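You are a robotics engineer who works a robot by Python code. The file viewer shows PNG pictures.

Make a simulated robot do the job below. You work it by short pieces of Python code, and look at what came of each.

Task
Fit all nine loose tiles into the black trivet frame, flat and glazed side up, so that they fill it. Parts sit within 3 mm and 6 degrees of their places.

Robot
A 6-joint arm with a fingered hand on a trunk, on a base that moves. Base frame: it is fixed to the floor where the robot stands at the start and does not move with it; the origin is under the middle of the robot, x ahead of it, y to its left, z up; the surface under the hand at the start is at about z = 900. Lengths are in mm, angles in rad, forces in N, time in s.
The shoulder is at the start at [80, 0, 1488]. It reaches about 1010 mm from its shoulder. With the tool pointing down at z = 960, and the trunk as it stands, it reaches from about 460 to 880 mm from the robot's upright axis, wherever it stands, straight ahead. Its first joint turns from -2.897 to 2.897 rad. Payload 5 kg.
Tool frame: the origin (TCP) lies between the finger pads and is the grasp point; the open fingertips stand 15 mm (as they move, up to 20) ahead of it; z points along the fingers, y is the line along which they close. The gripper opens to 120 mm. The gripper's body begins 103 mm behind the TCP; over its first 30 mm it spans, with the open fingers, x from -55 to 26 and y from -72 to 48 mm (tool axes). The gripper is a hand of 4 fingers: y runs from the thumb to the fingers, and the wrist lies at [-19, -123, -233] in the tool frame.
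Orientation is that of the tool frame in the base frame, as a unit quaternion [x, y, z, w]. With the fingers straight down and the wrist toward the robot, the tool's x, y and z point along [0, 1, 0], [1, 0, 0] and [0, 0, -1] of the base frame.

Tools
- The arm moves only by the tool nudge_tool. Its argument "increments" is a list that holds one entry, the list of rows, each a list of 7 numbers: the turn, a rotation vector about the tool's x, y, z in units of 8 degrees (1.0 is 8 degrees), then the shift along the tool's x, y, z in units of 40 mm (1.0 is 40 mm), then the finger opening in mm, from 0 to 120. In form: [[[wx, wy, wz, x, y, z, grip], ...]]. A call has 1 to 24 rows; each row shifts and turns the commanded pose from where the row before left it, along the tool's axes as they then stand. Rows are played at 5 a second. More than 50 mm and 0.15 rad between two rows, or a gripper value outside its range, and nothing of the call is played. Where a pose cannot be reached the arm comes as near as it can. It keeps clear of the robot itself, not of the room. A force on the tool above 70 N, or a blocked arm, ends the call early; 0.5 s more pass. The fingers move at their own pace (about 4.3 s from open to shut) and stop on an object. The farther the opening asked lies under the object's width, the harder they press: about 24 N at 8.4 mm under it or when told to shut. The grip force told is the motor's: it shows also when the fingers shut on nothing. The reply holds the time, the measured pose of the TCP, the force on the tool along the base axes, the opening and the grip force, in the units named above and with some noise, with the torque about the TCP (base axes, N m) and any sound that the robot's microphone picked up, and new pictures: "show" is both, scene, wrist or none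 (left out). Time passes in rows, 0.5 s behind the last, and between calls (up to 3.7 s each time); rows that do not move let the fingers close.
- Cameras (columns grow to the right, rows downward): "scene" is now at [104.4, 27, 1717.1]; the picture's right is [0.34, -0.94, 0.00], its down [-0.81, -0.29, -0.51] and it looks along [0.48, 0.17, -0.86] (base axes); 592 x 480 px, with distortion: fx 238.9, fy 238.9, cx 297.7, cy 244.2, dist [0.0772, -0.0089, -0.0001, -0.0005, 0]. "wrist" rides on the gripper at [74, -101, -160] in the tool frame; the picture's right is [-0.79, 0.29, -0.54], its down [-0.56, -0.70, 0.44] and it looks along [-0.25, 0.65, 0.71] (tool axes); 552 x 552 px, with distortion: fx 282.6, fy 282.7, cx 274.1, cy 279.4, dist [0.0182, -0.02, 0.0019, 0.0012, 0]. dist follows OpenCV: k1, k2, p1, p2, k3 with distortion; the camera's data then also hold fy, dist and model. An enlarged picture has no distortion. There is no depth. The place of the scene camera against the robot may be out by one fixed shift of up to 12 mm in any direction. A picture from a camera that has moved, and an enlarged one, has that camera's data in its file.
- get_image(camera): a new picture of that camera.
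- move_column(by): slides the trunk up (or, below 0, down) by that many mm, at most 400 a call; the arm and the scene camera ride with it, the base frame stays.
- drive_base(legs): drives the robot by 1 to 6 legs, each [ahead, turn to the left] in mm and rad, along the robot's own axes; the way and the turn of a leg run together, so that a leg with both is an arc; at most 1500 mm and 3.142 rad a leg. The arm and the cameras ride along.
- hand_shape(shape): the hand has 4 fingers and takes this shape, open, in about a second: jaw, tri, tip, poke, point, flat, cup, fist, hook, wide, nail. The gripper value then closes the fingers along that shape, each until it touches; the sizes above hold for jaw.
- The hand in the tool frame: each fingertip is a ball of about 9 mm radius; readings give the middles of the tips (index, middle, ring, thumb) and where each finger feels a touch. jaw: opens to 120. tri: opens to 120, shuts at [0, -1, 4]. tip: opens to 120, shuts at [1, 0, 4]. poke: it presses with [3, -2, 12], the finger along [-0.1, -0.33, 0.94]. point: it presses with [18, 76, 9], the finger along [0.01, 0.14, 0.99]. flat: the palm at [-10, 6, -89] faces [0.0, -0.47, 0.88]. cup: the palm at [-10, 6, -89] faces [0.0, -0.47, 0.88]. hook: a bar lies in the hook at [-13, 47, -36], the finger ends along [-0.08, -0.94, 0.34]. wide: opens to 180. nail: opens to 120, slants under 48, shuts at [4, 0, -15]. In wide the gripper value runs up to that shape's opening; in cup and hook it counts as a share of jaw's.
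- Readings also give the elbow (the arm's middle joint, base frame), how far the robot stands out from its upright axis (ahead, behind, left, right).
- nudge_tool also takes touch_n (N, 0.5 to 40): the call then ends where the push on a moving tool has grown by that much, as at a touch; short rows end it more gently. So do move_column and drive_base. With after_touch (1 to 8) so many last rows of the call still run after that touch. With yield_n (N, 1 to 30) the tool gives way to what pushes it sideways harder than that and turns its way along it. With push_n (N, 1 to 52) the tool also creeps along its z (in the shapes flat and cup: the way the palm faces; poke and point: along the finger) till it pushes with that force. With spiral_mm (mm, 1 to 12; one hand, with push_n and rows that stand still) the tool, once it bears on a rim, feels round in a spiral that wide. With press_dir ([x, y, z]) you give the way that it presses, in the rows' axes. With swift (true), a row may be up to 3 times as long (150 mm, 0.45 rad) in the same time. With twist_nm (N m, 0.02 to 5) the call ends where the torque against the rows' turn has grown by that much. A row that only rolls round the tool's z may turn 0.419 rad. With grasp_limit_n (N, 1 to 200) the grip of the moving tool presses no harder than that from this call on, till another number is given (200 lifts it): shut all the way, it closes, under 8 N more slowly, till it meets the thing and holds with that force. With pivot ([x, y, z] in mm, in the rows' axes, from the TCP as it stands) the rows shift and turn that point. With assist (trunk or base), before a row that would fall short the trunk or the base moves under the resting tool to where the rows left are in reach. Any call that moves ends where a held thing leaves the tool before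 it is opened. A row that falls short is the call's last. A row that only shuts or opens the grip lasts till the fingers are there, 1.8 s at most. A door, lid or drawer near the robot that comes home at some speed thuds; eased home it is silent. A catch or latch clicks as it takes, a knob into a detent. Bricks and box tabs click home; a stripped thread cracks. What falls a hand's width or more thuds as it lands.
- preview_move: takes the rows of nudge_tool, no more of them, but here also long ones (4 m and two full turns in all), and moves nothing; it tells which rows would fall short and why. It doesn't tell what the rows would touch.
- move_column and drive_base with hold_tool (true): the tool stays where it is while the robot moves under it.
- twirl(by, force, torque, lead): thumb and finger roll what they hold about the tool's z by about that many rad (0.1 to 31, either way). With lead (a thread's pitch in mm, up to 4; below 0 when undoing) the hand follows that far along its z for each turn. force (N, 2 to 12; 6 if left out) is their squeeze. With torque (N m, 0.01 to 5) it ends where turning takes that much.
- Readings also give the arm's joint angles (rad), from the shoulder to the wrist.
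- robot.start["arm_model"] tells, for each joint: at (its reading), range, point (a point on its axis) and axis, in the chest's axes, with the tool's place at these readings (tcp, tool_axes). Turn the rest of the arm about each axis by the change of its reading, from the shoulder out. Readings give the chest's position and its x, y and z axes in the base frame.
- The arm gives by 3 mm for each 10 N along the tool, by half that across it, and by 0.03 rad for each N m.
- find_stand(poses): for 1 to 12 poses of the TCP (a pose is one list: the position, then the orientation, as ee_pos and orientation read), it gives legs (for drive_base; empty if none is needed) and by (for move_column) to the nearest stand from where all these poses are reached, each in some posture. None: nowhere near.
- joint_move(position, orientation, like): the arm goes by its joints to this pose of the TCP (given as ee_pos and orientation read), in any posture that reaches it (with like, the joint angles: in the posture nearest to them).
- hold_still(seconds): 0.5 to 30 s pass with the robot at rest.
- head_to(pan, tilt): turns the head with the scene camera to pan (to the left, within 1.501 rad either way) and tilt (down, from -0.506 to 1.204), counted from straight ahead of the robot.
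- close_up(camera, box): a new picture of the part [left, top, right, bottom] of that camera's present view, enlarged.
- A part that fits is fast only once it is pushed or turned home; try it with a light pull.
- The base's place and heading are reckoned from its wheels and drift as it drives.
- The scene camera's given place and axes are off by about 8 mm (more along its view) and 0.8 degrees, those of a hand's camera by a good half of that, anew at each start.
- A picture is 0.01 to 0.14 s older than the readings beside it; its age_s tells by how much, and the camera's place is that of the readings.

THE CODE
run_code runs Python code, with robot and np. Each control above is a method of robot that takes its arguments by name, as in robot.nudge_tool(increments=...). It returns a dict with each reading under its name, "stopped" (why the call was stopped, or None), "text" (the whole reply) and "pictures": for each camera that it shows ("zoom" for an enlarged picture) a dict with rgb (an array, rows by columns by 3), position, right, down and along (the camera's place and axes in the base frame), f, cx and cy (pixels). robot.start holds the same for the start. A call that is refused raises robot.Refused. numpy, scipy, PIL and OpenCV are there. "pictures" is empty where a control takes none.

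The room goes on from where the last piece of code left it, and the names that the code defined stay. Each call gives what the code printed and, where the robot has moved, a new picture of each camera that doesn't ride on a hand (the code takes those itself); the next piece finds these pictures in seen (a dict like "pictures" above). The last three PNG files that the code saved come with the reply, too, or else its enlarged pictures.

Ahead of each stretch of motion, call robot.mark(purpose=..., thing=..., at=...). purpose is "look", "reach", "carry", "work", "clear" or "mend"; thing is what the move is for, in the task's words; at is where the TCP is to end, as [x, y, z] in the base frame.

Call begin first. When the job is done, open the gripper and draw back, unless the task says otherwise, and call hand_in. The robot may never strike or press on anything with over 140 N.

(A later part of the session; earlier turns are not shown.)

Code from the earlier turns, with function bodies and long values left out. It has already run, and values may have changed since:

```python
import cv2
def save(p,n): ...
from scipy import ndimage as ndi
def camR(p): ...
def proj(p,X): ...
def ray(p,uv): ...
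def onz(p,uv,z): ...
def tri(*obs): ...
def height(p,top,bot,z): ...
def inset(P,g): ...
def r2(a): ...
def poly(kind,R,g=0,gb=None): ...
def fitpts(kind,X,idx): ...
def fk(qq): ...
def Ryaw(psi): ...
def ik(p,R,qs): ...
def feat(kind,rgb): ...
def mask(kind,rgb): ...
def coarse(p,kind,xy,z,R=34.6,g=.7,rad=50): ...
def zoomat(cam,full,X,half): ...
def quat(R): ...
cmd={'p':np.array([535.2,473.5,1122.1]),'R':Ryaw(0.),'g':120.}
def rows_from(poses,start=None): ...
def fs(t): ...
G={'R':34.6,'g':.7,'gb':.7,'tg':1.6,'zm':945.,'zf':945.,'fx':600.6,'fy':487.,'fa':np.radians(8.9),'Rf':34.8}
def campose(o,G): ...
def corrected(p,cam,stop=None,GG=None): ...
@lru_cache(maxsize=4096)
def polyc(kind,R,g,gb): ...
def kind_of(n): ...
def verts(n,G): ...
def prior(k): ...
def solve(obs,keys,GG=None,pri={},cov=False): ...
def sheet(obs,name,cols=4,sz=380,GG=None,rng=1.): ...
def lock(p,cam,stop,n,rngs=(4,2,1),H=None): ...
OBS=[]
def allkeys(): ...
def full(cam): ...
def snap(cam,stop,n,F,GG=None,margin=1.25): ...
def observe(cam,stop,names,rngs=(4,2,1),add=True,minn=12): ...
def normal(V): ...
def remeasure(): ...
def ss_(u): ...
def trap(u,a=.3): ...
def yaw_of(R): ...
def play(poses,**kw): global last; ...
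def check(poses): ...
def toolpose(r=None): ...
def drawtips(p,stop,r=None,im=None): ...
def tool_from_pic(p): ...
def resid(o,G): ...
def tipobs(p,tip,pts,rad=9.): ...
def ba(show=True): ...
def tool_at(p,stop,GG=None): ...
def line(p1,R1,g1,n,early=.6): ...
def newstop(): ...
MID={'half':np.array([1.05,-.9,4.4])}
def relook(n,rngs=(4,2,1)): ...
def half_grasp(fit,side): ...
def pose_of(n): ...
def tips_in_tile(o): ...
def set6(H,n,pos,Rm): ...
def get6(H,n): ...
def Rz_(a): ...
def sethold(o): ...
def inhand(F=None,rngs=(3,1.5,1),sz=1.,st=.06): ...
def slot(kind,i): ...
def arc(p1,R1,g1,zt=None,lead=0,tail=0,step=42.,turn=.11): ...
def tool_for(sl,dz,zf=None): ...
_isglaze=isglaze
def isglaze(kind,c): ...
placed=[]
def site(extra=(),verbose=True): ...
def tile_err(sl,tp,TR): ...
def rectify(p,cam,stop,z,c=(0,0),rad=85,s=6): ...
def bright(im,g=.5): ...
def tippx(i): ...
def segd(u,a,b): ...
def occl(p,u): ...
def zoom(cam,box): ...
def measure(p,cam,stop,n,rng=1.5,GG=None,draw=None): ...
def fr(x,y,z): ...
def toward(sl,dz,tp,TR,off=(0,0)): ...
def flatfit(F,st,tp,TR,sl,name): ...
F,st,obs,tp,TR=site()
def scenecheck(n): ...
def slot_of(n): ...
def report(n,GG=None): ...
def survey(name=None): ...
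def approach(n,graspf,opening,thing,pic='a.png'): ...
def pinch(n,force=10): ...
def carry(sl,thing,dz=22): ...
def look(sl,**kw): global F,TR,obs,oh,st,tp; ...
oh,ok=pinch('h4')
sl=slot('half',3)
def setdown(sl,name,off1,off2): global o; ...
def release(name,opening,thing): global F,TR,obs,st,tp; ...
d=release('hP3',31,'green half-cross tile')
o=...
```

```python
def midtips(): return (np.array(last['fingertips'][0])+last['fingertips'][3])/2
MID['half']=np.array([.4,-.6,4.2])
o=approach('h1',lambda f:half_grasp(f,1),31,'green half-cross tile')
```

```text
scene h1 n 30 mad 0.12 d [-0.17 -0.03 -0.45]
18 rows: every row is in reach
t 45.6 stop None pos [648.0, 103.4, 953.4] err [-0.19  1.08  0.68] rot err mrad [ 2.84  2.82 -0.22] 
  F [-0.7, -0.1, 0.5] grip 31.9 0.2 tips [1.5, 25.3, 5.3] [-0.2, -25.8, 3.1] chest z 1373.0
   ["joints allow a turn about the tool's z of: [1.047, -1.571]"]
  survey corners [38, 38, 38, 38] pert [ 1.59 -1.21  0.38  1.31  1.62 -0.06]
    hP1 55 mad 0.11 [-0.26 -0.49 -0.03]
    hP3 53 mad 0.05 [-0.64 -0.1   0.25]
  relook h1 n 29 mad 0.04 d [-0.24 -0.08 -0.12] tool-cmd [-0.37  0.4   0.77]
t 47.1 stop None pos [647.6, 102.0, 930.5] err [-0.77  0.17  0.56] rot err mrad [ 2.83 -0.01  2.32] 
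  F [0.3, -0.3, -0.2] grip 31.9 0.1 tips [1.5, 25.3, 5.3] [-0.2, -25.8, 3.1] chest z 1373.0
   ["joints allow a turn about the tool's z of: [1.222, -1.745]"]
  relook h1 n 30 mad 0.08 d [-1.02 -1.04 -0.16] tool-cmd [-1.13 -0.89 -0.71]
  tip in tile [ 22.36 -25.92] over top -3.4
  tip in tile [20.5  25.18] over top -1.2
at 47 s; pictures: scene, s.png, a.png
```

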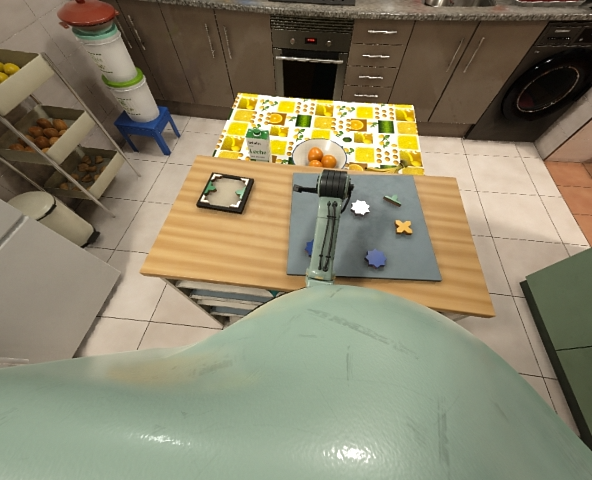

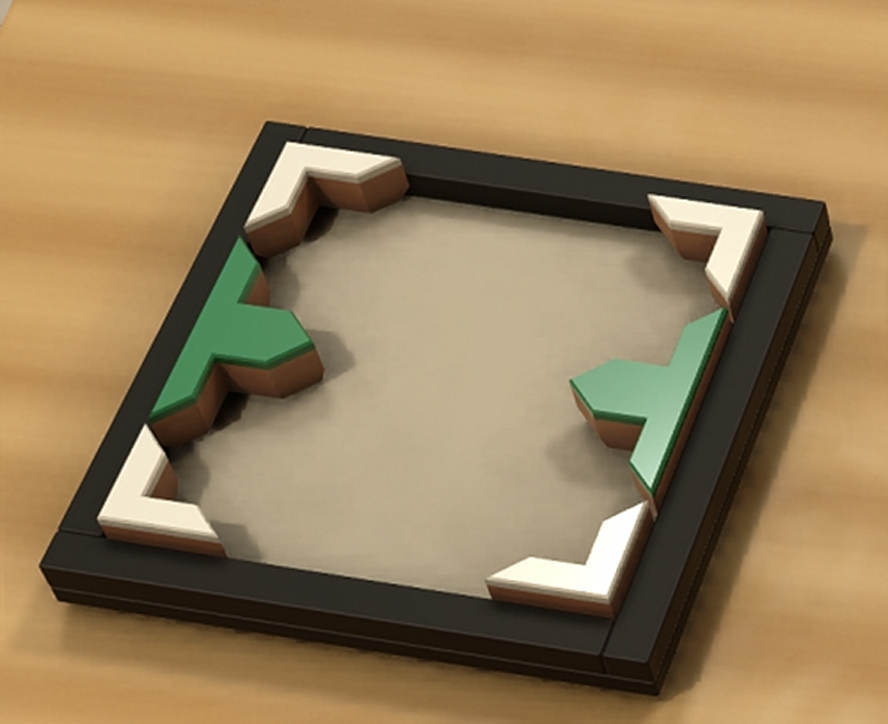

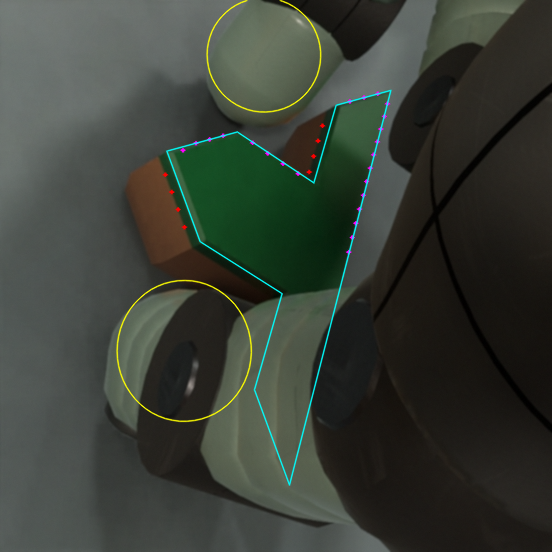

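```python
def drawtips(p,stop,r=None,im=None):
    r=r or last;pc=corrected(p,'wrist','none');im=p['rgb'].copy() if im is None else im;tp,TR=tool_from_pic(p)
    for i in (0,3):
        X=tp+TR@np.array(r['fingertips'][i]);d=X-pc['position'];d/=np.linalg.norm(d);e1=np.cross(d,[0,0,1]);e1/=np.linalg.norm(e1);e2=np.cross(d,e1)
        an=np.linspace(0,2*np.pi,60)[:,None];cv2.polylines(im,[np.round(proj(pc,X+9*(np.cos(an)*e1+np.sin(an)*e2))*8).astype(np.int32)],True,(255,255,0),1,cv2.LINE_AA,3)
    return im
oh,ok=pinch('h1',8);sl=slot('half',2)
if ok and carry(sl,'green half-cross tile'): ok,d,rv=look(sl)
else: sheet([oh],'a.png',sz=600,GG=oh['H'])
```

```text
t 48.8 stop None pos [647.5, 101.9, 930.4] err [-0.87  0.07  0.46] rot err mrad [2.84 2.82 2.32] 
  F [-0.3, 0.3, 0.4] grip 17.3 7.7 tips [1.9, 15.2, 5.3] [0.5, -18.0, 3.4] chest z 1373.0
   ['mean force: [0.06, 0.04, -0.07]', 'touch: [[2.2, 8.8, 4.9], -, -, [0.1, -10.6, 2.9]]', "joints allow a turn about the tool's z of: [1.222, -1.745]"]
  relook h1 n 24 mad 0.05 d [-1.96 -0.82  2.31] tool-cmd [-1.15 -0.9  -0.82]
  tip in tile [ 21.76 -17.68] over top -3.5
  tip in tile [21.68 15.55] over top -1.6
  inhand n 24 mad 0.03 p [-20.68  -1.51   2.  ] moved [-0.14  0.08  0.26] turned deg [ 0.04  1.32 -0.06] tilt(tool) deg [-1.13  0.06] sd [0.31 0.23 0.4  0.2  0.62 0.31]
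24 rows: every row is in reach
t 54.0 stop None pos [643.0, 496.2, 949.4] err [-2.21  1.73  1.28] rot err mrad [-4.32  1.35  2.73] 
  F [-0.4, 0.5, -0.1] grip 16.0 8.5 tips [2.9, 16.1, 5.9] [0.5, -18.0, 3.4] chest z 1373.0
   ['touch: [[1.2, 8.3, 5.0], -, -, [-1.0, -9.7, 2.6]]', "joints allow a turn about the tool's z of: [2.269, -0.175]"]
  site T13 {'c0': 34, 'c1': 38, 'c2': 10, 'c3': 34} mad 0.05 pert [ 0.07 -1.86  1.25 -0.73 -0.14 -0.34] tool-cmd [-3.05  2.92  0.39] [-1.29  2.12  0.64]
  inhand n 21 mad 0.02 p [-20.58  -1.43   2.16] moved [0.1  0.09 0.16] turned deg [-0.63  0.5  -0.13] tilt(tool) deg [-1.63 -0.56] sd [0.26 0.45 0.55 0.26 0.39 0.63]
  tile vs slot (frame axes) [-2.66  3.46 22.18] deg [0.49 0.69 0.18]
at 54 s; pictures: scene, a.png
```

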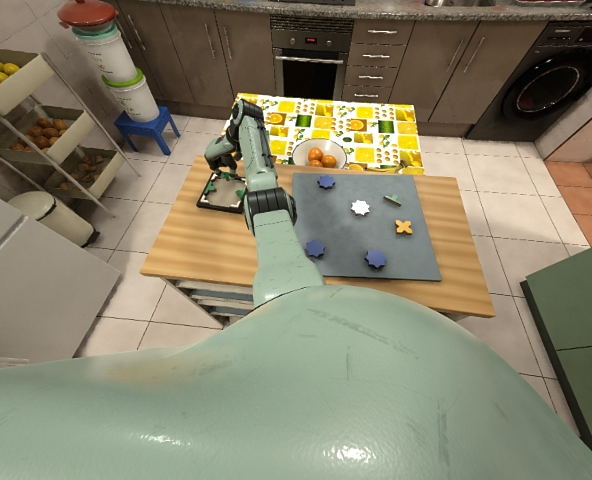

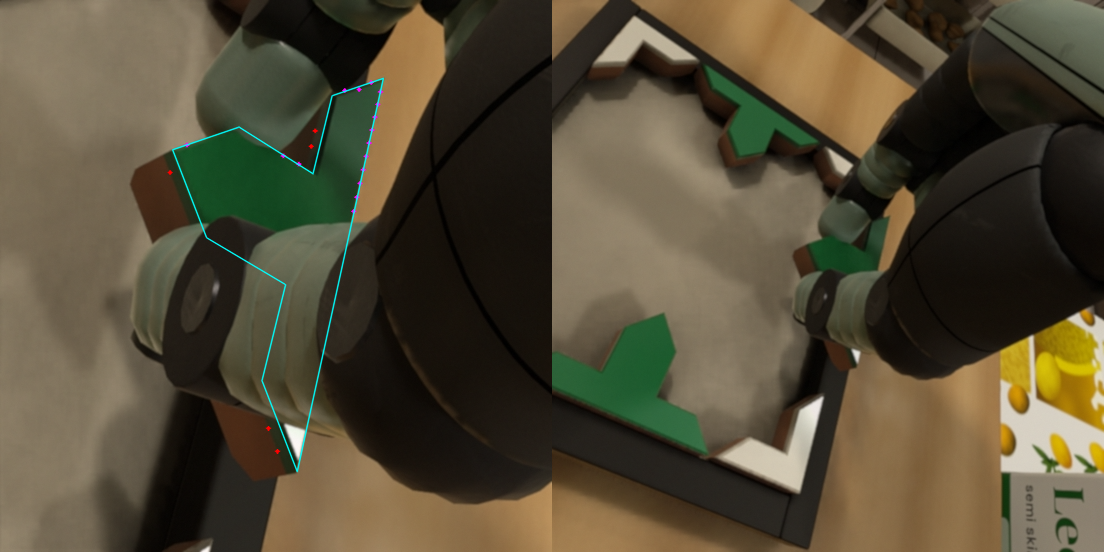

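```python
OBS.extend(obs)
def setdown(sl,name,off1,off2):
    global o
    p,R=toward(sl,3,tp,TR,off1)
    if play(line(p,R,0,6,.45)+[(p,R,0)],touch_n=3,grasp_limit_n=5)['stopped']: look(sl);return None
    ok,d,rv=look(sl)
    if not ok or abs(d[2]-3)>2 or np.abs(rv).max()>2.5: return None
    p,R=toward(sl,-1.,tp,TR,off2)
    play(line(p,R,0,3,.6)+[(p,R,0)]*2,touch_n=4)
    look(sl);o,d=flatfit(F,st,tp,TR,sl,name);return d
d=setdown(sl,'hP2',(1.4,0),(-.7,0))
```

```text
t 55.7 stop None pos [645.4, 492.7, 929.4] err [-1.57  1.38  0.7 ] rot err mrad [ 1.28 -4.75  3.76] 
  F [-0.6, 0.5, 0.0] grip 16.1 4.7 tips [2.9, 16.1, 5.9] [0.5, -18.0, 3.4] chest z 1373.0
   ['touch: [[2.1, 8.9, 5.0], -, -, [-0.1, -10.8, 3.4]]', "joints allow a turn about the tool's z of: [2.269, -0.175]"]
  site T14 {'c0': 34, 'c1': 38, 'c2': 10, 'c3': 34} mad 0.05 pert [-1.03 -2.79  1.4  -1.48  1.16 -0.35] tool-cmd [-2.09  3.06  0.66] [ 3.66 -2.65  3.45]
  inhand n 25 mad 0.01 p [-20.34  -1.62   2.49] moved [ 0.24 -0.19  0.32] turned deg [3.16 0.42 0.68] tilt(tool) deg [-2.07  2.57] sd [0.23 0.37 0.44 0.19 0.28 0.57]
  tile vs slot (frame axes) [-0.65 -0.13  3.04] deg [-2.88 -0.21 -0.62]
at 56 s; pictures: scene, a.png
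```

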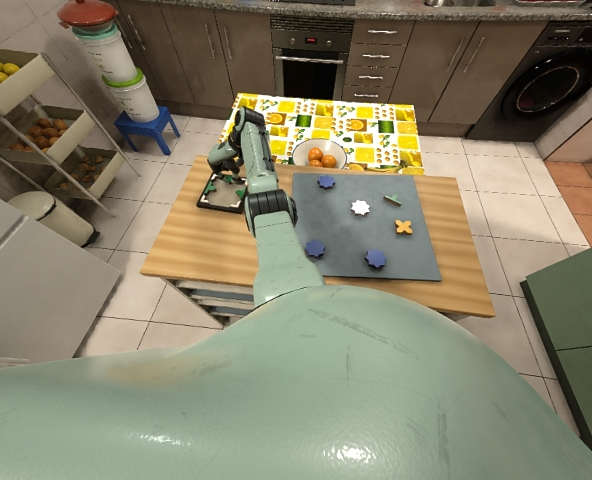

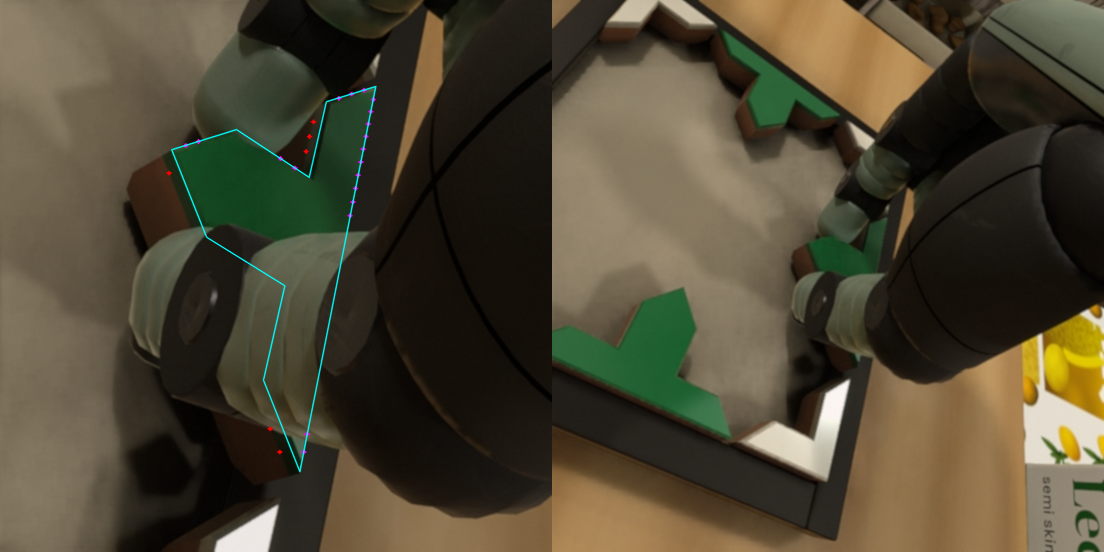

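```python
p,R=toward(sl,-1.,tp,TR,(-.7,0))
play(line(p,R,0,3,.6)+[(p,R,0)]*2,touch_n=4)
look(sl);o,d=flatfit(F,st,tp,TR,sl,'hP2')
```

```text
t 56.9 stop None pos [646.7, 493.3, 927.1] err [-1.6   1.95  2.41] rot err mrad [0.44 0.33 1.73] 
  F [-1.1, 0.3, 0.9] grip 16.1 5.0 tips [2.9, 16.1, 5.9] [0.5, -18.0, 3.4] chest z 1373.0
   ['mean force: [-0.1, 0.42, 0.9]', 'touch: [[1.7, 9.2, 5.5], -, -, [-0.5, -10.3, 2.7]]', "joints allow a turn about the tool's z of: [2.443, -0.175]"]
  site T15 {'c0': 38, 'c1': 38, 'c2': 10, 'c3': 38} mad 0.04 pert [-0.54 -1.78  1.58 -1.11 -2.2  -0.43] tool-cmd [-2.31  3.23  1.9 ] [0.41 1.13 1.98]
  inhand n 23 mad 0.02 p [-20.5   -1.22   2.7 ] moved [-0.17  0.4   0.21] turned deg [-0.25 -0.38 -0.02] tilt(tool) deg [-1.69  2.33] sd [0.26 0.48 0.54 0.24 0.34 0.62]
  tile vs slot (frame axes) [ 0.68  0.57 -0.03] deg [ 0.1  -0.13 -0.06]
  flat fit hP2 n 23 mad 0.02 vs slot [ 0.65  0.53 -0.09]
at 57 s; pictures: scene, a.png
```

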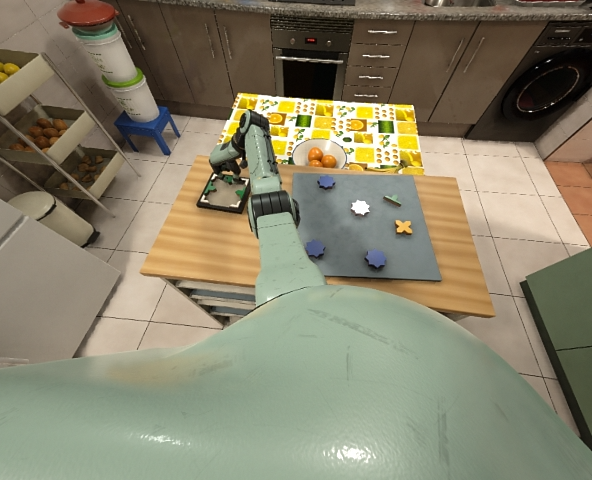

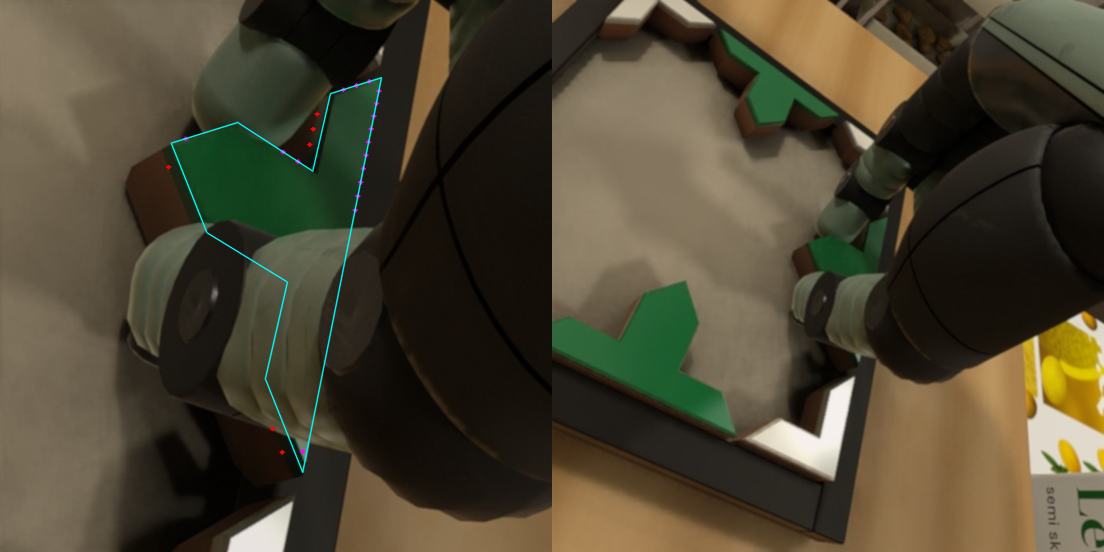

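```python
d=release('hP2',30,'green half-cross tile')
if abs(d[1])<.95 and abs(d[0]-.4)<.9 and abs(d[2])<1.5:
    o=approach('h3',lambda f:half_grasp(f,-1),30,'green half-cross tile')
```

```text
t 58.4 stop None pos [646.9, 493.1, 926.8] err [-1.4   1.75  2.11] rot err mrad [0.44 0.33 1.73] 
  F [-0.6, 0.2, 0.2] grip 30.7 0.1 tips [1.1, 25.1, 4.1] [-0.9, -25.1, 3.1] chest z 1373.0
   ['mean force: [-0.36, -0.03, 0.04]', "joints allow a turn about the tool's z of: [2.443, -0.175]"]
  site T16 {'c0': 38, 'c1': 35, 'c2': 11, 'c3': 38} mad 0.04 pert [-0.54 -1.76  1.55 -0.85 -2.19 -0.51] tool-cmd [-2.16  3.09  1.55] [-0.17  1.07  1.72]
  flat fit hP2 n 29 mad 0.04 vs slot [ 0.75  0.5  -0.02]
  scene h3 n 51 mad 0.03 d [ 0.07  0.28 -0.29]
24 rows: every row is in reach
t 63.4 stop None pos [773.8, -110.3, 953.1] err [-0.25  1.07  0.38] rot err mrad [ 1.4  -4.25  2.36] 
  F [-0.1, -0.2, -0.5] grip 30.5 0.1 tips [1.8, 24.4, 4.5] [-0.9, -25.1, 3.1] chest z 1373.0
   ["joints allow a turn about the tool's z of: [3.142, 0.0]"]
  survey corners [37, 38, 38, 38] pert [ 0.93 -0.04  1.   -0.04  1.09  0.22]
    hP1 55 mad 0.10 [-0.24 -0.51 -0.05]
    hP3 53 mad 0.04 [-0.67 -0.04  0.24]
    hP2 55 mad 0.05 [ 0.86  0.3  -0.05]
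  relook h3 n 42 mad 0.01 d [ 0.31 -2.31 -0.17] tool-cmd [ 0.67  0.71 -0.07]
t 64.9 stop None pos [774.1, -111.9, 931.8] err [0.42 2.56 1.02] rot err mrad [ 1.69 -2.27 -1.34] 
  F [0.1, -0.5, -0.9] grip 30.5 0.1 tips [1.8, 24.4, 4.5] [-0.9, -25.1, 3.1] chest z 1373.0
   ["joints allow a turn about the tool's z of: [3.142, 0.0]"]
  relook h3 n 41 mad 0.01 d [ 0.64 -1.92 -0.11] tool-cmd [0.3  1.25 1.31]
  tip in tile [19.49 24.94] over top 0.3
  tip in tile [ 22.01 -24.57] over top 1.6
at 65 s; pictures: scene, r.png, s.png, a.png
```

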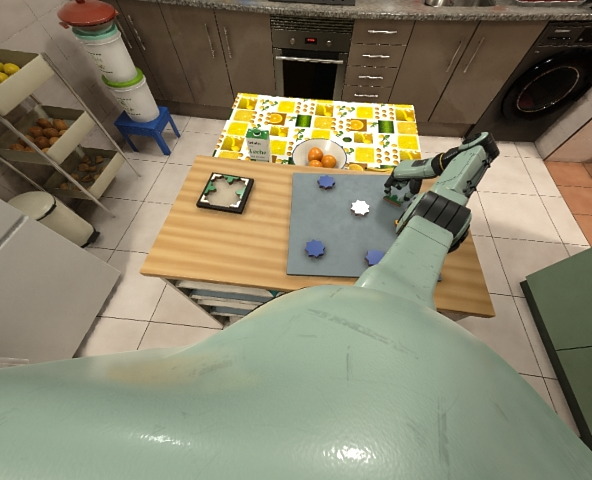

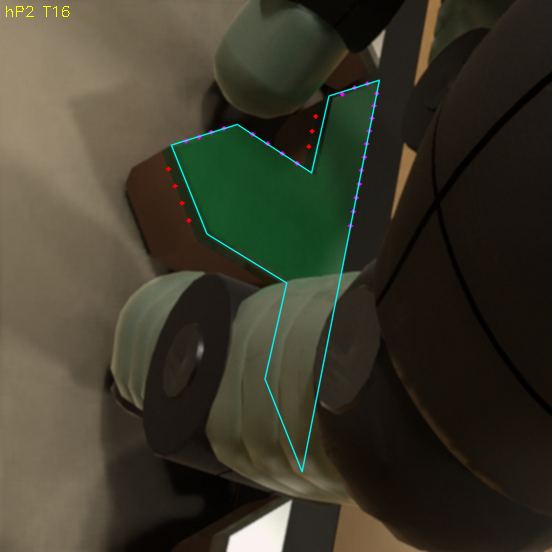

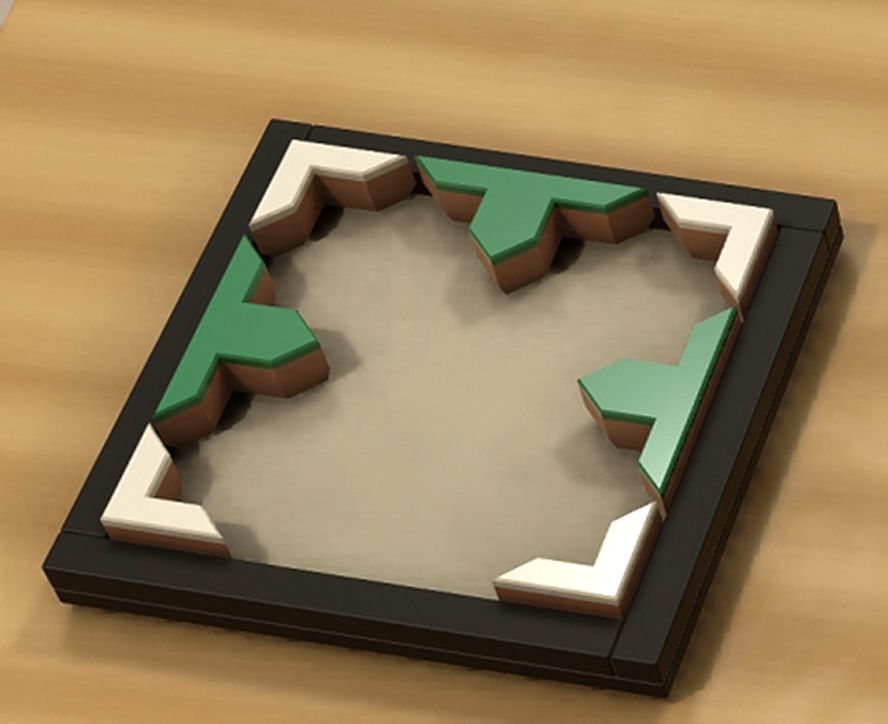

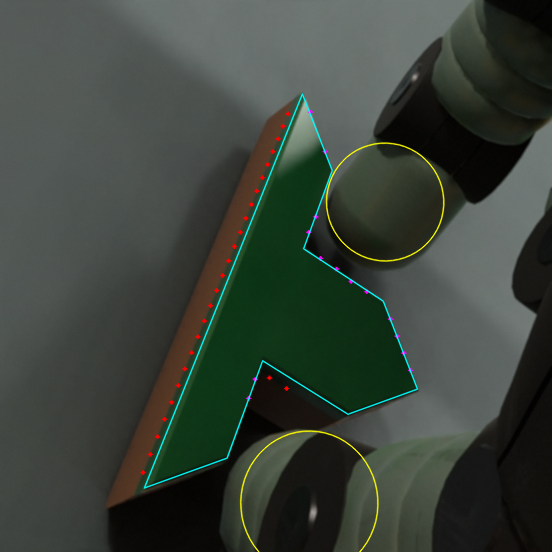

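```python
def pinch(n,force=10,shift=(0,0,0)):
    p=cmd['p']+shift
    r=play(([(p,cmd['R'],cmd['g'])] if np.any(shift) else [])+[(p,cmd['R'],0)]*2,grasp_limit_n=force)
    o,ok,e_,ea=relook(n);tips_in_tile(o);sethold(o);oh,ok2=inhand(sz=.7,st=.04)
    return oh,ok and ok2 and r['grip_width']>12
oh,ok=pinch('h3',7,(0,0,-1.4));sl=slot('half',0)
if ok and carry(sl,'green half-cross tile'): ok,d,rv=look(sl)
else: sheet([oh],'a.png',sz=600,GG=oh['H'])
```

```text
t 66.8 stop None pos [774.1, -112.5, 930.0] err [0.42 1.96 0.62] rot err mrad [ 1.39 -4.25 -1.34] 
  F [-0.7, -0.8, 0.5] grip 13.8 7.0 tips [1.7, 14.9, 4.9] [-0.4, -19.4, 3.9] chest z 1373.0
   ['mean force: [-0.12, 0.11, 0.07]', 'touch: [[2.1, 8.4, 4.6], -, -, [0.6, -11.7, 3.5]]', "joints allow a turn about the tool's z of: [3.142, 0.0]"]
  relook h3 n 29 mad 0.00 d [-0.87 -3.77  0.95] tool-cmd [0.67 2.22 0.22]
  tip in tile [20.92 18.29] over top -2.6
  tip in tile [ 22.2  -16.05] over top -1.6
  inhand n 29 mad 0.00 p [22.16 -3.79  2.27] moved [-0.02  0.1   0.02] turned deg [0.09 0.07 0.04] tilt(tool) deg [-0.16  0.12] sd [0.52 1.14 0.67 0.81 2.16 1.87]
24 rows: every row is in reach
t 72.0 stop None pos [549.4, 482.2, 949.5] err [-0.07  1.72  0.63] rot err mrad [-2.09 -1.49 -1.19] 
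  F [-0.2, 0.3, 0.7] grip 14.7 7.1 tips [1.7, 14.9, 4.9] [0.2, -18.7, 2.6] chest z 1373.0
   ['touch: [[1.6, 7.8, 4.8], -, -, [-0.4, -11.0, 3.4]]', "joints allow a turn about the tool's z of: [2.967, -0.873]"]
  site T17 {'c0': 38, 'c1': 38, 'c3': 29} mad 0.05 pert [ 0.79 -1.42  1.72 -1.89 -0.88 -0.02] tool-cmd [-1.22  2.3   0.52] [-1.65  0.17 -2.64]
  inhand n 33 mad 0.00 p [22.28 -3.11  2.33] moved [0.12 0.68 0.06] turned deg [ 0.35 -0.34  0.65] tilt(tool) deg [0.18 0.46] sd [0.17 0.81 0.57 0.56 1.54 0.56]
  tile vs slot (frame axes) [-0.97  3.19 22.48] deg [-0.39 -0.37 -0.8 ]
at 72 s; pictures: scene, a.png
```

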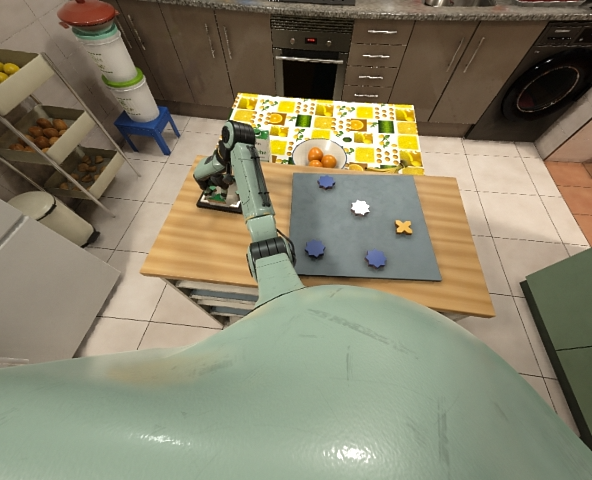

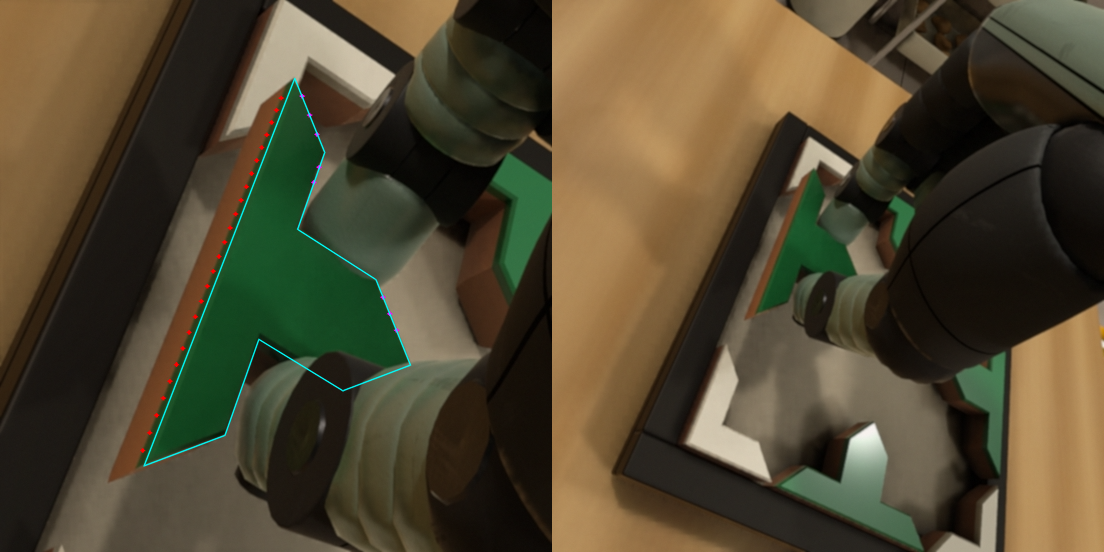

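```python
OBS.extend(obs)
def setdown(sl,name,off1,off2):
    global o
    p,R=toward(sl,3,tp,TR,off1)
    if play(line(p,R,0,6,.45)+[(p,R,0)],touch_n=3)['stopped']: look(sl);return None
    ok,d,rv=look(sl)
    if not ok or abs(d[2]-3)>2 or np.abs(rv).max()>3.5: return None
    p,R=toward(sl,-1.3,tp,TR,off2)
    play(line(p,R,0,3,.6)+[(p,R,0)]*2,touch_n=4)
    look(sl);o,d=flatfit(F,st,tp,TR,sl,name);return d
d=setdown(sl,'hP0',(1.4,0),(-.7,0))
```

```text
t 73.6 stop None pos [550.3, 478.8, 929.1] err [-1.93  0.82 -0.19] rot err mrad [-5.24 -3.82  0.9 ] 
  F [0.3, -0.2, -0.2] grip 14.7 7.1 tips [1.7, 14.9, 4.9] [0.2, -18.7, 2.6] chest z 1373.0
   ['touch: [[2.4, 8.9, 4.9], -, -, [-0.3, -10.7, 3.4]]', "joints allow a turn about the tool's z of: [2.967, -0.698]"]
  site T18 {'c0': 38, 'c1': 38, 'c3': 31} mad 0.04 pert [-0.7  -1.77  0.76 -0.08 -0.81 -0.26] tool-cmd [-2.25  2.52  0.19] [-2.62 -2.86  0.39]
  inhand n 33 mad 0.01 p [22.22 -2.88  2.44] moved [-0.06  0.23  0.11] turned deg [0.45 0.03 0.16] tilt(tool) deg [0.14 0.92] sd [0.17 0.84 0.58 0.56 1.55 0.55]
  tile vs slot (frame axes) [0.49 0.53 2.49] deg [-0.51 -0.2   0.01]
t 74.8 stop None pos [550.3, 479.0, 926.3] err [-0.85  1.75  0.83] rot err mrad [ 3.55 -2.08  1.04] 
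  F [-0.8, -0.4, 0.6] grip 14.7 7.1 tips [1.7, 14.9, 4.9] [0.2, -18.7, 2.6] chest z 1373.1
   ['mean force: [0.3, -0.05, 0.64]', 'touch: [[2.0, 7.3, 4.9], -, -, [0.1, -10.6, 2.9]]', "joints allow a turn about the tool's z of: [2.967, -0.698]"]
  site T19 {'c0': 38, 'c1': 38, 'c3': 32} mad 0.04 pert [ 0.43 -1.03  0.86  1.26 -0.85 -1.37] tool-cmd [-2.15  2.93  1.09] [ 4.44 -0.49  0.47]
  inhand n 33 mad 0.01 p [22.1  -2.57  2.55] moved [-0.12  0.32  0.11] turned deg [0.35 0.22 0.  ] tilt(tool) deg [-0.07  1.26] sd [0.17 0.86 0.58 0.56 1.55 0.54]
  tile vs slot (frame axes) [-0.43  0.72 -0.49] deg [0.03 0.3  0.01]
  flat fit hP0 n 32 mad 0.01 vs slot [-0.62  0.24 -0.04]
at 75 s; pictures: scene, a.png
```

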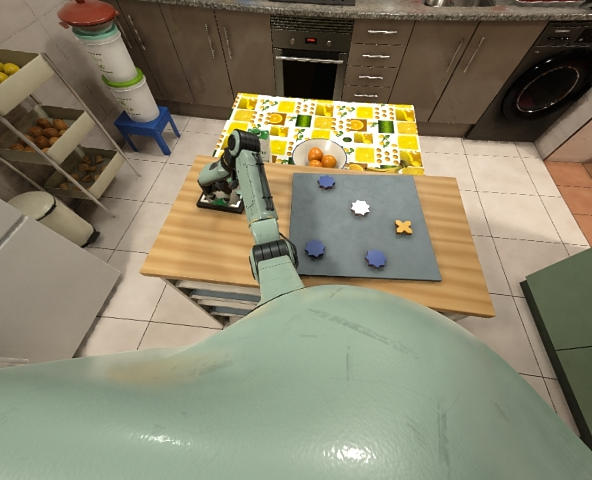

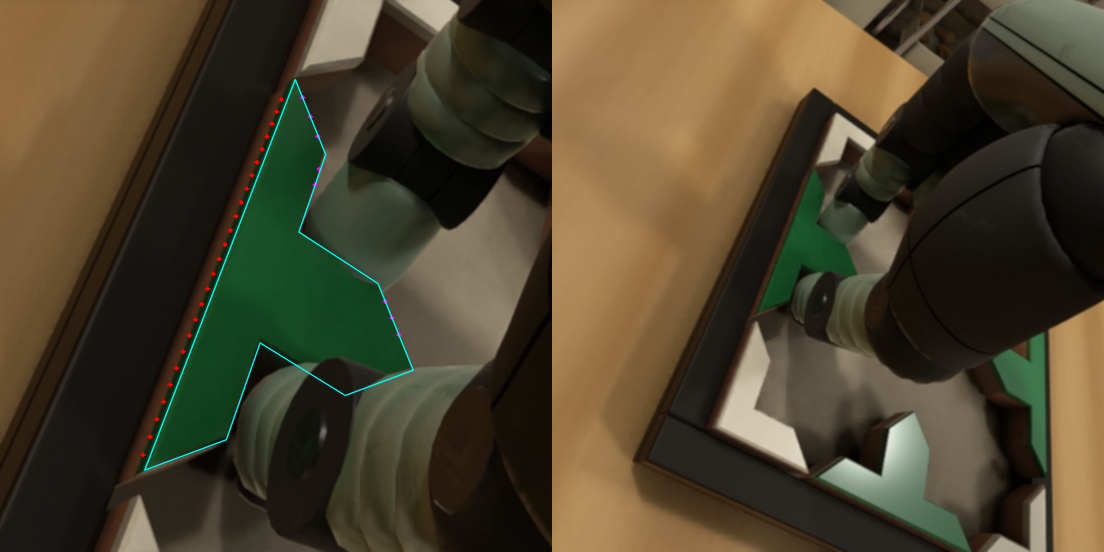

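```python
d=release('hP0',29,'green half-cross tile')
def cross_grasp(fit):
    psi=fit[2]-np.pi/4
    return np.array([fit[0],fit[1],G['zm']-1.])-Ryaw(psi)@[.6,-1.3,4.2],psi
if abs(d[1])<.95 and abs(d[0]+.4)<.9 and abs(d[2])<1.5:
    o=approach('x',cross_grasp,48,'yellow cross tile')
```

```text
t 76.3 stop None pos [550.3, 478.9, 926.0] err [-0.85  1.65  0.53] rot err mrad [ 3.55 -2.08  1.04] 
  F [0.8, 0.1, -0.2] grip 32.3 0.0 tips [0.4, 24.2, 4.5] [-0.1, -25.0, 3.3] chest z 1373.0
   ['mean force: [0.24, -0.01, 0.36]', "joints allow a turn about the tool's z of: [2.967, -0.698]"]
  site T20 {'c0': 38, 'c1': 38, 'c3': 28} mad 0.04 pert [ 0.32 -0.9   0.88  0.73 -0.93 -1.24] tool-cmd [-2.18  2.89  0.76] [4.76 0.1  0.82]
  flat fit hP0 n 42 mad 0.02 vs slot [-0.54  0.05 -0.09]
  scene x n 62 mad 0.09 d [ 0.17  0.09 -0.03]
24 rows: every row is in reach
t 81.6 stop None pos [654.1, -156.5, 952.6] err [0.82 1.79 0.08] rot err mrad [-2.8  -0.36  5.46] 
  F [0.2, -0.3, -0.3] grip 48.9 0.0 tips [0.0, 33.4, 4.5] [-0.4, -33.7, 2.9] chest z 1373.0
   ["joints allow a turn about the tool's z of: [1.92, -1.047]"]
  survey corners [38, 38, 38, 38] pert [ 0.86 -0.1   0.89  0.07  1.04  0.13]
    hP1 55 mad 0.11 [-0.25 -0.51 -0.05]
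    hP3 53 mad 0.05 [-0.67 -0.05  0.22]
    hP2 55 mad 0.05 [ 0.86  0.29 -0.04]
    hP0 54 mad 0.05 [-0.54  0.14 -0.14]
  relook x n 38 mad 0.10 d [-0.23 -0.69 -0.22] tool-cmd [0.64 0.74 0.26]
t 83.1 stop None pos [651.8, -159.0, 931.0] err [-0.6   0.72  0.74] rot err mrad [-2.81 -0.35  4.6 ] 
  F [-0.3, -1.3, 0.3] grip 48.9 0.1 tips [0.0, 33.4, 4.5] [-0.4, -33.7, 2.9] chest z 1373.0
   ["joints allow a turn about the tool's z of: [1.92, -1.222]"]
  relook x n 40 mad 0.18 d [-1.39 -1.22  0.32] tool-cmd [-0.96  0.33  1.59]
  tip in tile [ 23.77 -24.73] over top 0.0
  tip in tile [-23.54  22.85] over top 1.6
at 83 s; pictures: scene, r.png, s.png, a.png
```

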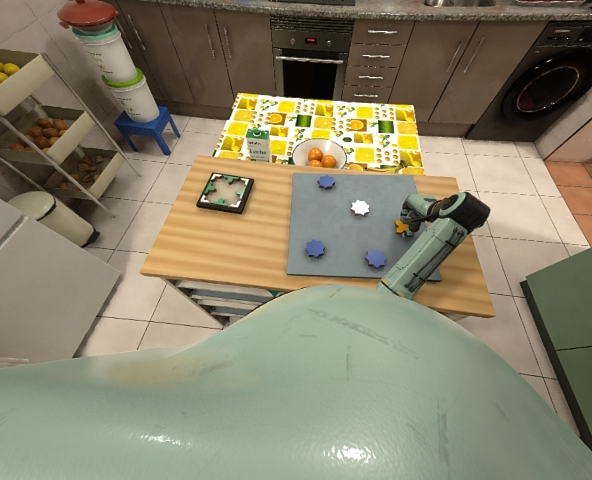

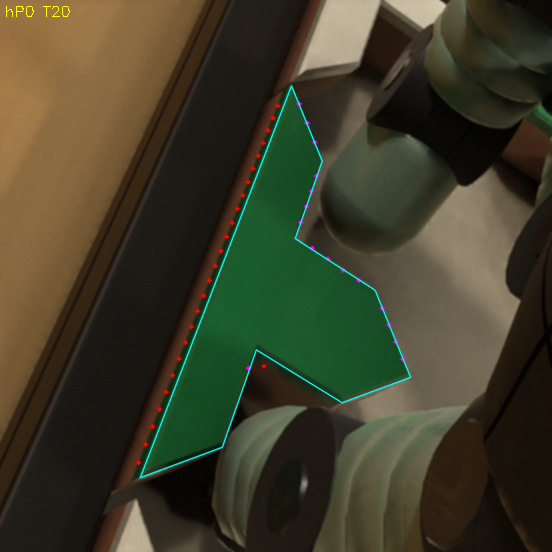

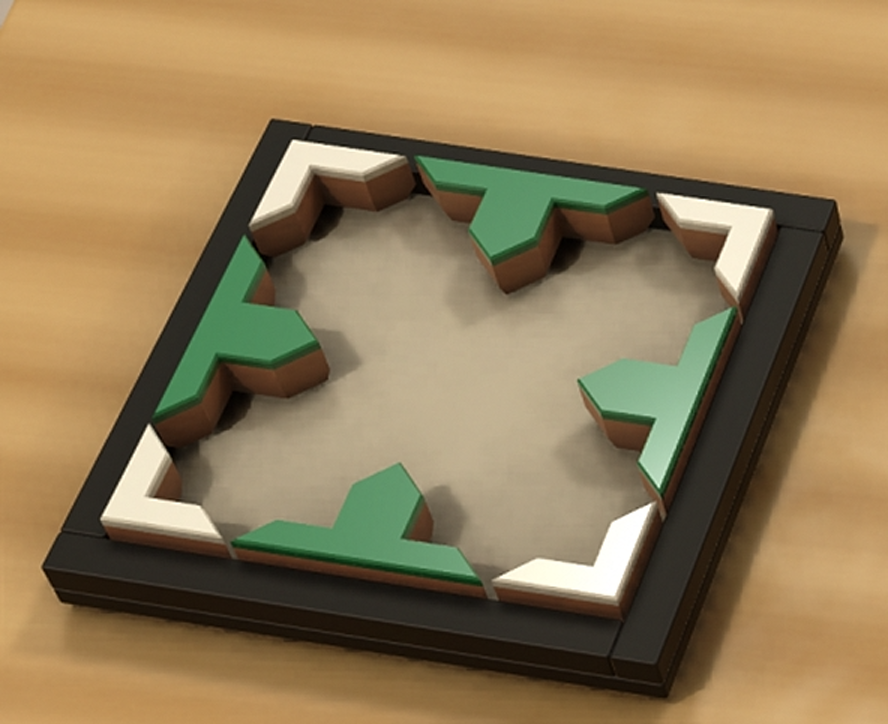

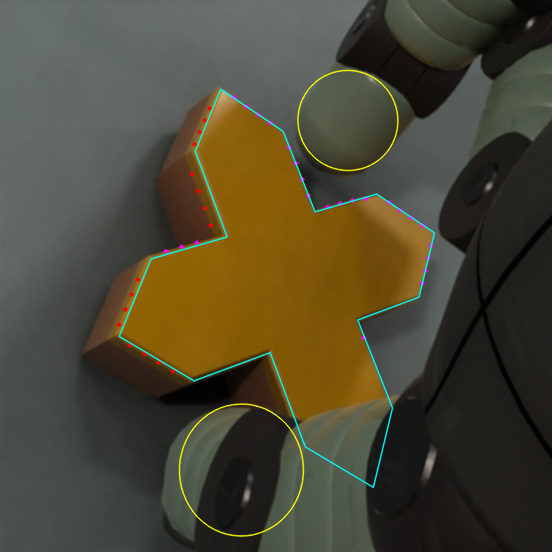

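```python
MEAS='''
def measure(p,cam,stop,n,rng=1.5,GG=None,draw=None):
    GG=GG or G;pc=corrected(p,cam,stop,GG);V=verts(n,GG);kind=kind_of(n)
    if '_I' not in p: p['_I']=cv2.GaussianBlur(p['rgb'].astype(np.float32),(0,0),.8).astype(np.float16)
    I=p['_I'].astype(np.float32);H,W=I.shape[:2]
    sc=p['f']/((V.mean(0)-pc['position'])@pc['along']);up=normal(V);out=[]
    for i in range(len(V)):
        A,B=V[i],V[(i+1)%len(V)];L=np.linalg.norm(B-A);E=(B-A)/L;N=np.cross(E,up)
        vd=pc['position']-(A+B)/2;fa=(vd@N)/(vd@up)
        if -.03<fa<.14: continue
        face=fa>0;code=1 if face else (-1 if fa<-1 else 0)
        dz=-up*GG['tg']*face+(up-N)*GG['ch']*(code==-1)
        m=max(2,int((L-3)/2.5))
        for t in 1.5+(np.arange(m)+.5)/m*(L-3):
            X=A+E*t+dz;u,ue,un=proj(pc,np.array([X,X+E*.1,X+N*.1]));e_=ue-u;el=np.linalg.norm(e_)*10;e_/=np.linalg.norm(e_)
            if occl(p,u): continue
            nn=np.array([e_[1],-e_[0]]);nn*=np.sign(nn@(un-u))
            pad=max(3,.6*sc);ss=np.arange(-rng*sc-pad,rng*sc+pad,.5);tt=np.linspace(-1,1,7)*el*(L-3)/m/2
            UV=(u+ss[:,None,None]*nn+tt[None,:,None]*e_).astype(np.float32)
            if UV.min()<1 or UV[...,0].max()>W-2 or UV[...,1].max()>H-2: continue
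            pr=cv2.remap(I,UV[...,0],UV[...,1],cv2.INTER_LINEAR).mean(1)
            d=ndi.gaussian_filter1d(pr,1.5,axis=0,order=1)*2
            ky=np.clip(pr[0,0]/max(pr[0,1],1),1.25,1.6)
            if face: s={'star':d[:,0]-.45*d[:,2],'half':d[:,0]-d[:,1],'cross':.7*d[:,2]-ky*d[:,1]+d[:,0],'corner':d[:,0]-1.1*d[:,1]}[kind]
            else: s=np.linalg.norm(d,axis=1)
            k_=int(pad*2);ok=np.zeros(len(s),bool);gl=_isglaze(kind,pr) if kind!='corner' else isglaze(kind,pr)
            if kind=='cross' and cam=='wrist': gl&=(pr[:,1]>2.2*pr[:,2])
            ter=(pr[:,0]>1.15*pr[:,1])&(pr[:,0]>1.3*pr[:,2])
            if face:
                ok[k_:-k_]=ter[2*k_:]
                if kind!='corner' and cam=='wrist': ok[k_:-k_]&=gl[:-2*k_]|~ter[:-2*k_]
            else:
                ok[k_:-k_]=gl[:-2*k_]&((~gl[2*k_:])|(kind=='corner'))
                if 'tips' in p and kind in('half','star') and not gl[:len(gl)//2].any():   # glare on the glaze
                    gg=(pr[:,1 if kind=='half' else 2]>=pr[:,0]-2)&(pr[:,1]>40)
                    if kind=='star': gg&=pr[:,2]>=pr[:,1]-2
                    ok[k_:-k_]=gg[:-2*k_]&~gg[2*k_:]
            ok[1:-1]&=(s[1:-1]>=s[2:])&(s[1:-1]>=s[:-2])
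            if not ok.any(): continue
            j=np.argmax(np.where(ok,s,-1e9))
            if s[j]<(1.2 if face else 2.): continue
            o_=.5*(s[j-1]-s[j+1])/(s[j-1]-2*s[j]+s[j+1]-1e-9);uu=u+(ss[j]+.5*o_)*nn
            out.append([i,code,(uu[0]-p['cx'])/p['f'],(uu[1]-p['cy'])/p['f']])
            if draw is not None: cv2.circle(draw,tuple(np.round(uu*8).astype(int)),14,(255,0,0) if face else (255,0,255),-1,cv2.LINE_AA,3)
    if draw is not None: cv2.polylines(draw,[np.round(proj(pc,V)*8).astype(np.int32)],True,(0,255,255),1,cv2.LINE_AA,3)
    out=np.array(out).reshape(-1,4)
    return {'cam':cam,'stop':stop,'R0':camR(p),'p0':np.array(p['position']),'n':n,'e':out[:,0].astype(int),'face':out[:,1],'xy':np.c_[out[:,2:],np.ones(len(out))],'pic':p}
'''
exec(MEAS)
_prior=prior
def prior(k):
    import re
    m=re.fullmatch(r'[sw]T\w+_(\d)',k)
    if m: return (0,.8 if int(m[1])<3 else 1.5)
    return _prior(k)
remeasure();sd=ba()
o,ok,e_,ea=relook('x');tips_in_tile(o)
oh,ok=pinch('x',7,(0,0,-1.));sl=slot('cross',0)+[0,0,np.pi/2]
if ok and carry(sl,'yellow cross tile'): ok,d,rv=look(sl)
else: sheet([oh],'a.png',sz=600,GG=oh['H'])
```

```text
R=34.934±0.05 g=0.605±0.02 gb=0.405±0.01 tg=2.479±0.03 zm=925.940±0.55 zf=923.358±0.54 fx=597.976±0.35 fy=483.627±0.30 fa=0.153±0.00 Rf=34.887±0.04 sc0=-2.932±1.01 sc1=6.120±0.76 sc2=1.037±1.07 sc3=10.484±0.98 sc4=-7.994±1.17 sc5=-1.777±1.30 wc0=-6.247±0.21 wc1=-0.748±0.24 wc2=-1.904±0.50 wc3=5.339±0.77 wc4=6.607±0.73 wc5=-2.262±0.93
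mad {'scene': 0.073, 'wrist': 0.032}
  relook x n 34 mad 0.09 d [-0.08 -0.3  -0.2 ] tool-cmd [-0.96  0.33  1.59]
  tip in tile [ 23.49 -23.59] over top 1.4
  tip in tile [-24.33  23.48] over top 3.0
t 84.8 stop None pos [652.7, -157.6, 930.2] err [0.3  2.12 0.94] rot err mrad [-2.81 -0.35  4.6 ] 
  F [0.4, 0.4, -0.9] grip 34.5 2.8 tips [0.2, 24.5, 5.9] [0.2, -26.2, 3.0] chest z 1373.0
   ['mean force: [0.03, -0.11, 0.13]', 'touch: [[1.4, 19.8, 4.7], -, -, [0.9, -19.5, 2.9]]', "joints allow a turn about the tool's z of: [1.92, -1.222]"]
  relook x n 20 mad 0.05 d [-0.63  0.38  0.35] tool-cmd [-1.48  0.67  0.75]
  tip in tile [ 16.84 -17.58] over top -1.8
  tip in tile [-18.65  18.64] over top 1.1
  inhand n 21 mad 0.03 p [0.49 0.12 3.96] moved [ 0.01 -0.04 -0.11] turned deg [ 0.24 -0.34  0.04] tilt(tool) deg [0.26 0.29] sd [0.45 0.17 0.62 0.16 0.4  0.44]
24 rows: every row is in reach
t 90.1 stop None pos [597.8, 484.0, 950.2] err [-0.5   0.78  0.89] rot err mrad [ 5.29 -2.55 -0.82] 
  F [-0.2, 1.0, -0.5] grip 32.3 4.0 tips [0.2, 24.5, 5.9] [0.2, -26.2, 3.0] chest z 1373.0
   ['touch: [[2.3, 20.5, 5.1], -, -, [1.2, -19.6, 2.5]]', "joints allow a turn about the tool's z of: [1.92, -1.222]"]
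  site T21 {'c0': 40, 'c2': 29, 'c3': 40} mad 0.03 pert [-0.4   0.7  -0.55 -0.39 -0.16 -0.42] tool-cmd [-1.6   0.58  1.41] [ 5.56 -2.9  -0.86]
  inhand n 28 mad 0.02 p [0.67 0.22 3.96] moved [0.19 0.1  0.01] turned deg [ 0.9   0.17 -0.04] tilt(tool) deg [0.1  1.19] sd [0.31 0.14 0.42 0.13 0.35 0.26]
  tile vs slot (frame axes) [-1.54  1.04 23.4 ] deg [-0.3   0.51 -0.  ]
at 90 s; pictures: scene, a.png
```

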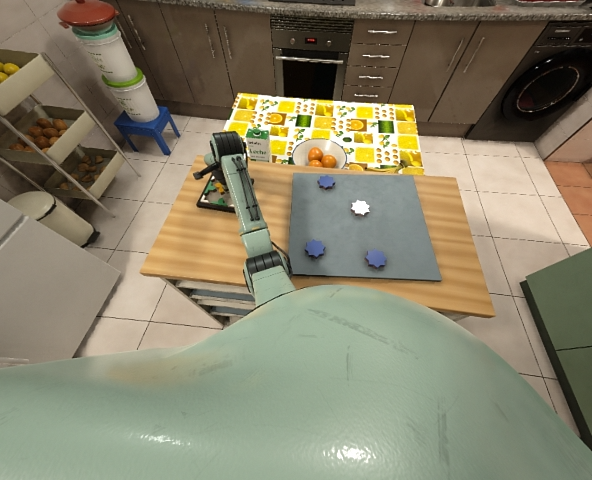

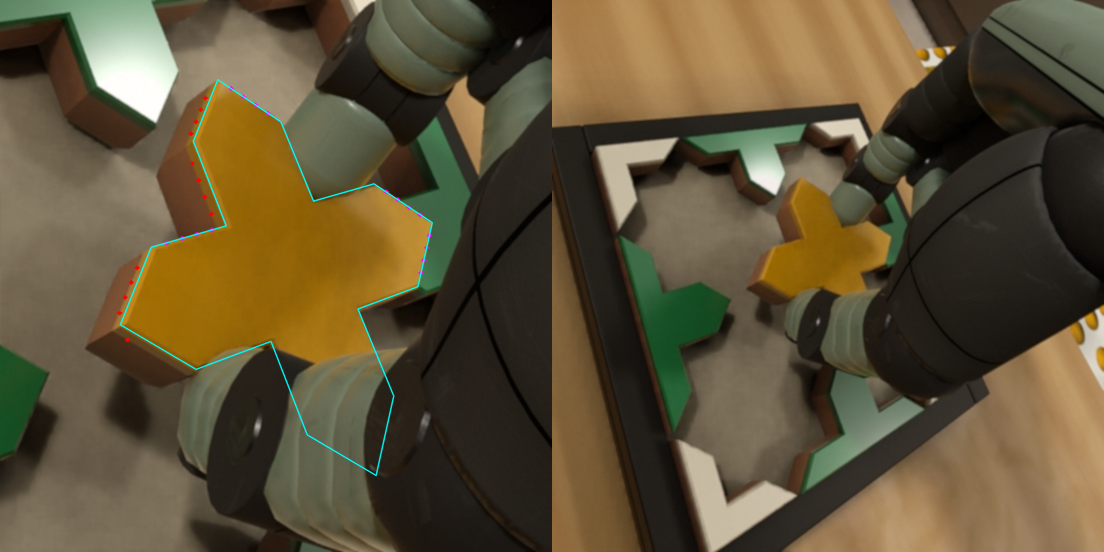

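```python
OBS.extend(obs)
d=setdown(sl,'xP',(0,0),(0,0))
```

```text
t 91.6 stop None pos [598.2, 485.2, 929.5] err [-1.74  2.8   0.59] rot err mrad [ 1.91 -0.68  0.99] 
  F [-0.4, -1.7, -0.9] grip 32.3 2.9 tips [0.2, 24.5, 5.9] [0.2, -26.2, 3.0] chest z 1373.0
   ['touch: [[1.6, 19.8, 5.1], -, -, [0.5, -19.0, 4.0]]', "joints allow a turn about the tool's z of: [1.92, -1.222]"]
  site T22 {'c0': 40, 'c1': 13, 'c2': 25, 'c3': 40} mad 0.02 pert [-0.09  0.25  0.35 -2.26 -1.25  0.44] tool-cmd [-2.44  0.98  0.75] [ 2.39 -2.49 -1.04]
  inhand n 28 mad 0.02 p [0.59 0.32 4.11] moved [-0.09  0.1   0.15] turned deg [-0.   -0.06  0.07] tilt(tool) deg [0.15 1.18] sd [0.32 0.14 0.43 0.13 0.35 0.27]
  tile vs slot (frame axes) [-0.64  0.53  2.2 ] deg [-0.21 -0.02 -0.08]
t 92.8 stop None pos [597.7, 483.0, 926.6] err [-2.95  1.04  1.19] rot err mrad [-1.82 -1.09 -0.45] 
  F [0.1, 0.0, -0.4] grip 32.3 2.9 tips [0.2, 24.5, 5.9] [-0.3, -25.4, 3.2] chest z 1373.1
   ['mean force: [0.0, 0.28, 0.05]', 'touch: [[1.5, 19.6, 4.9], -, -, [1.3, -18.8, 3.7]]', "joints allow a turn about the tool's z of: [1.92, -1.222]"]
  site T23 {'c0': 40, 'c1': 12, 'c2': 27, 'c3': 40} mad 0.02 pert [-1.23  0.81  0.73 -1.4  -0.3  -0.23] tool-cmd [-2.32  0.57  1.69] [-0.63 -3.41 -2.43]
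  inhand n 27 mad 0.03 p [0.44 0.65 4.29] moved [-0.14  0.32  0.17] turned deg [ 0.06 -0.57  0.01] tilt(tool) deg [0.72 1.24] sd [0.32 0.15 0.43 0.13 0.38 0.28]
  tile vs slot (frame axes) [ 0.39 -0.31 -0.53] deg [-0.56 -0.47 -0.1 ]
  flat fit xP n 27 mad 0.07 vs slot [-0.12 -0.43  0.04]
at 93 s; pictures: scene, a.png
```

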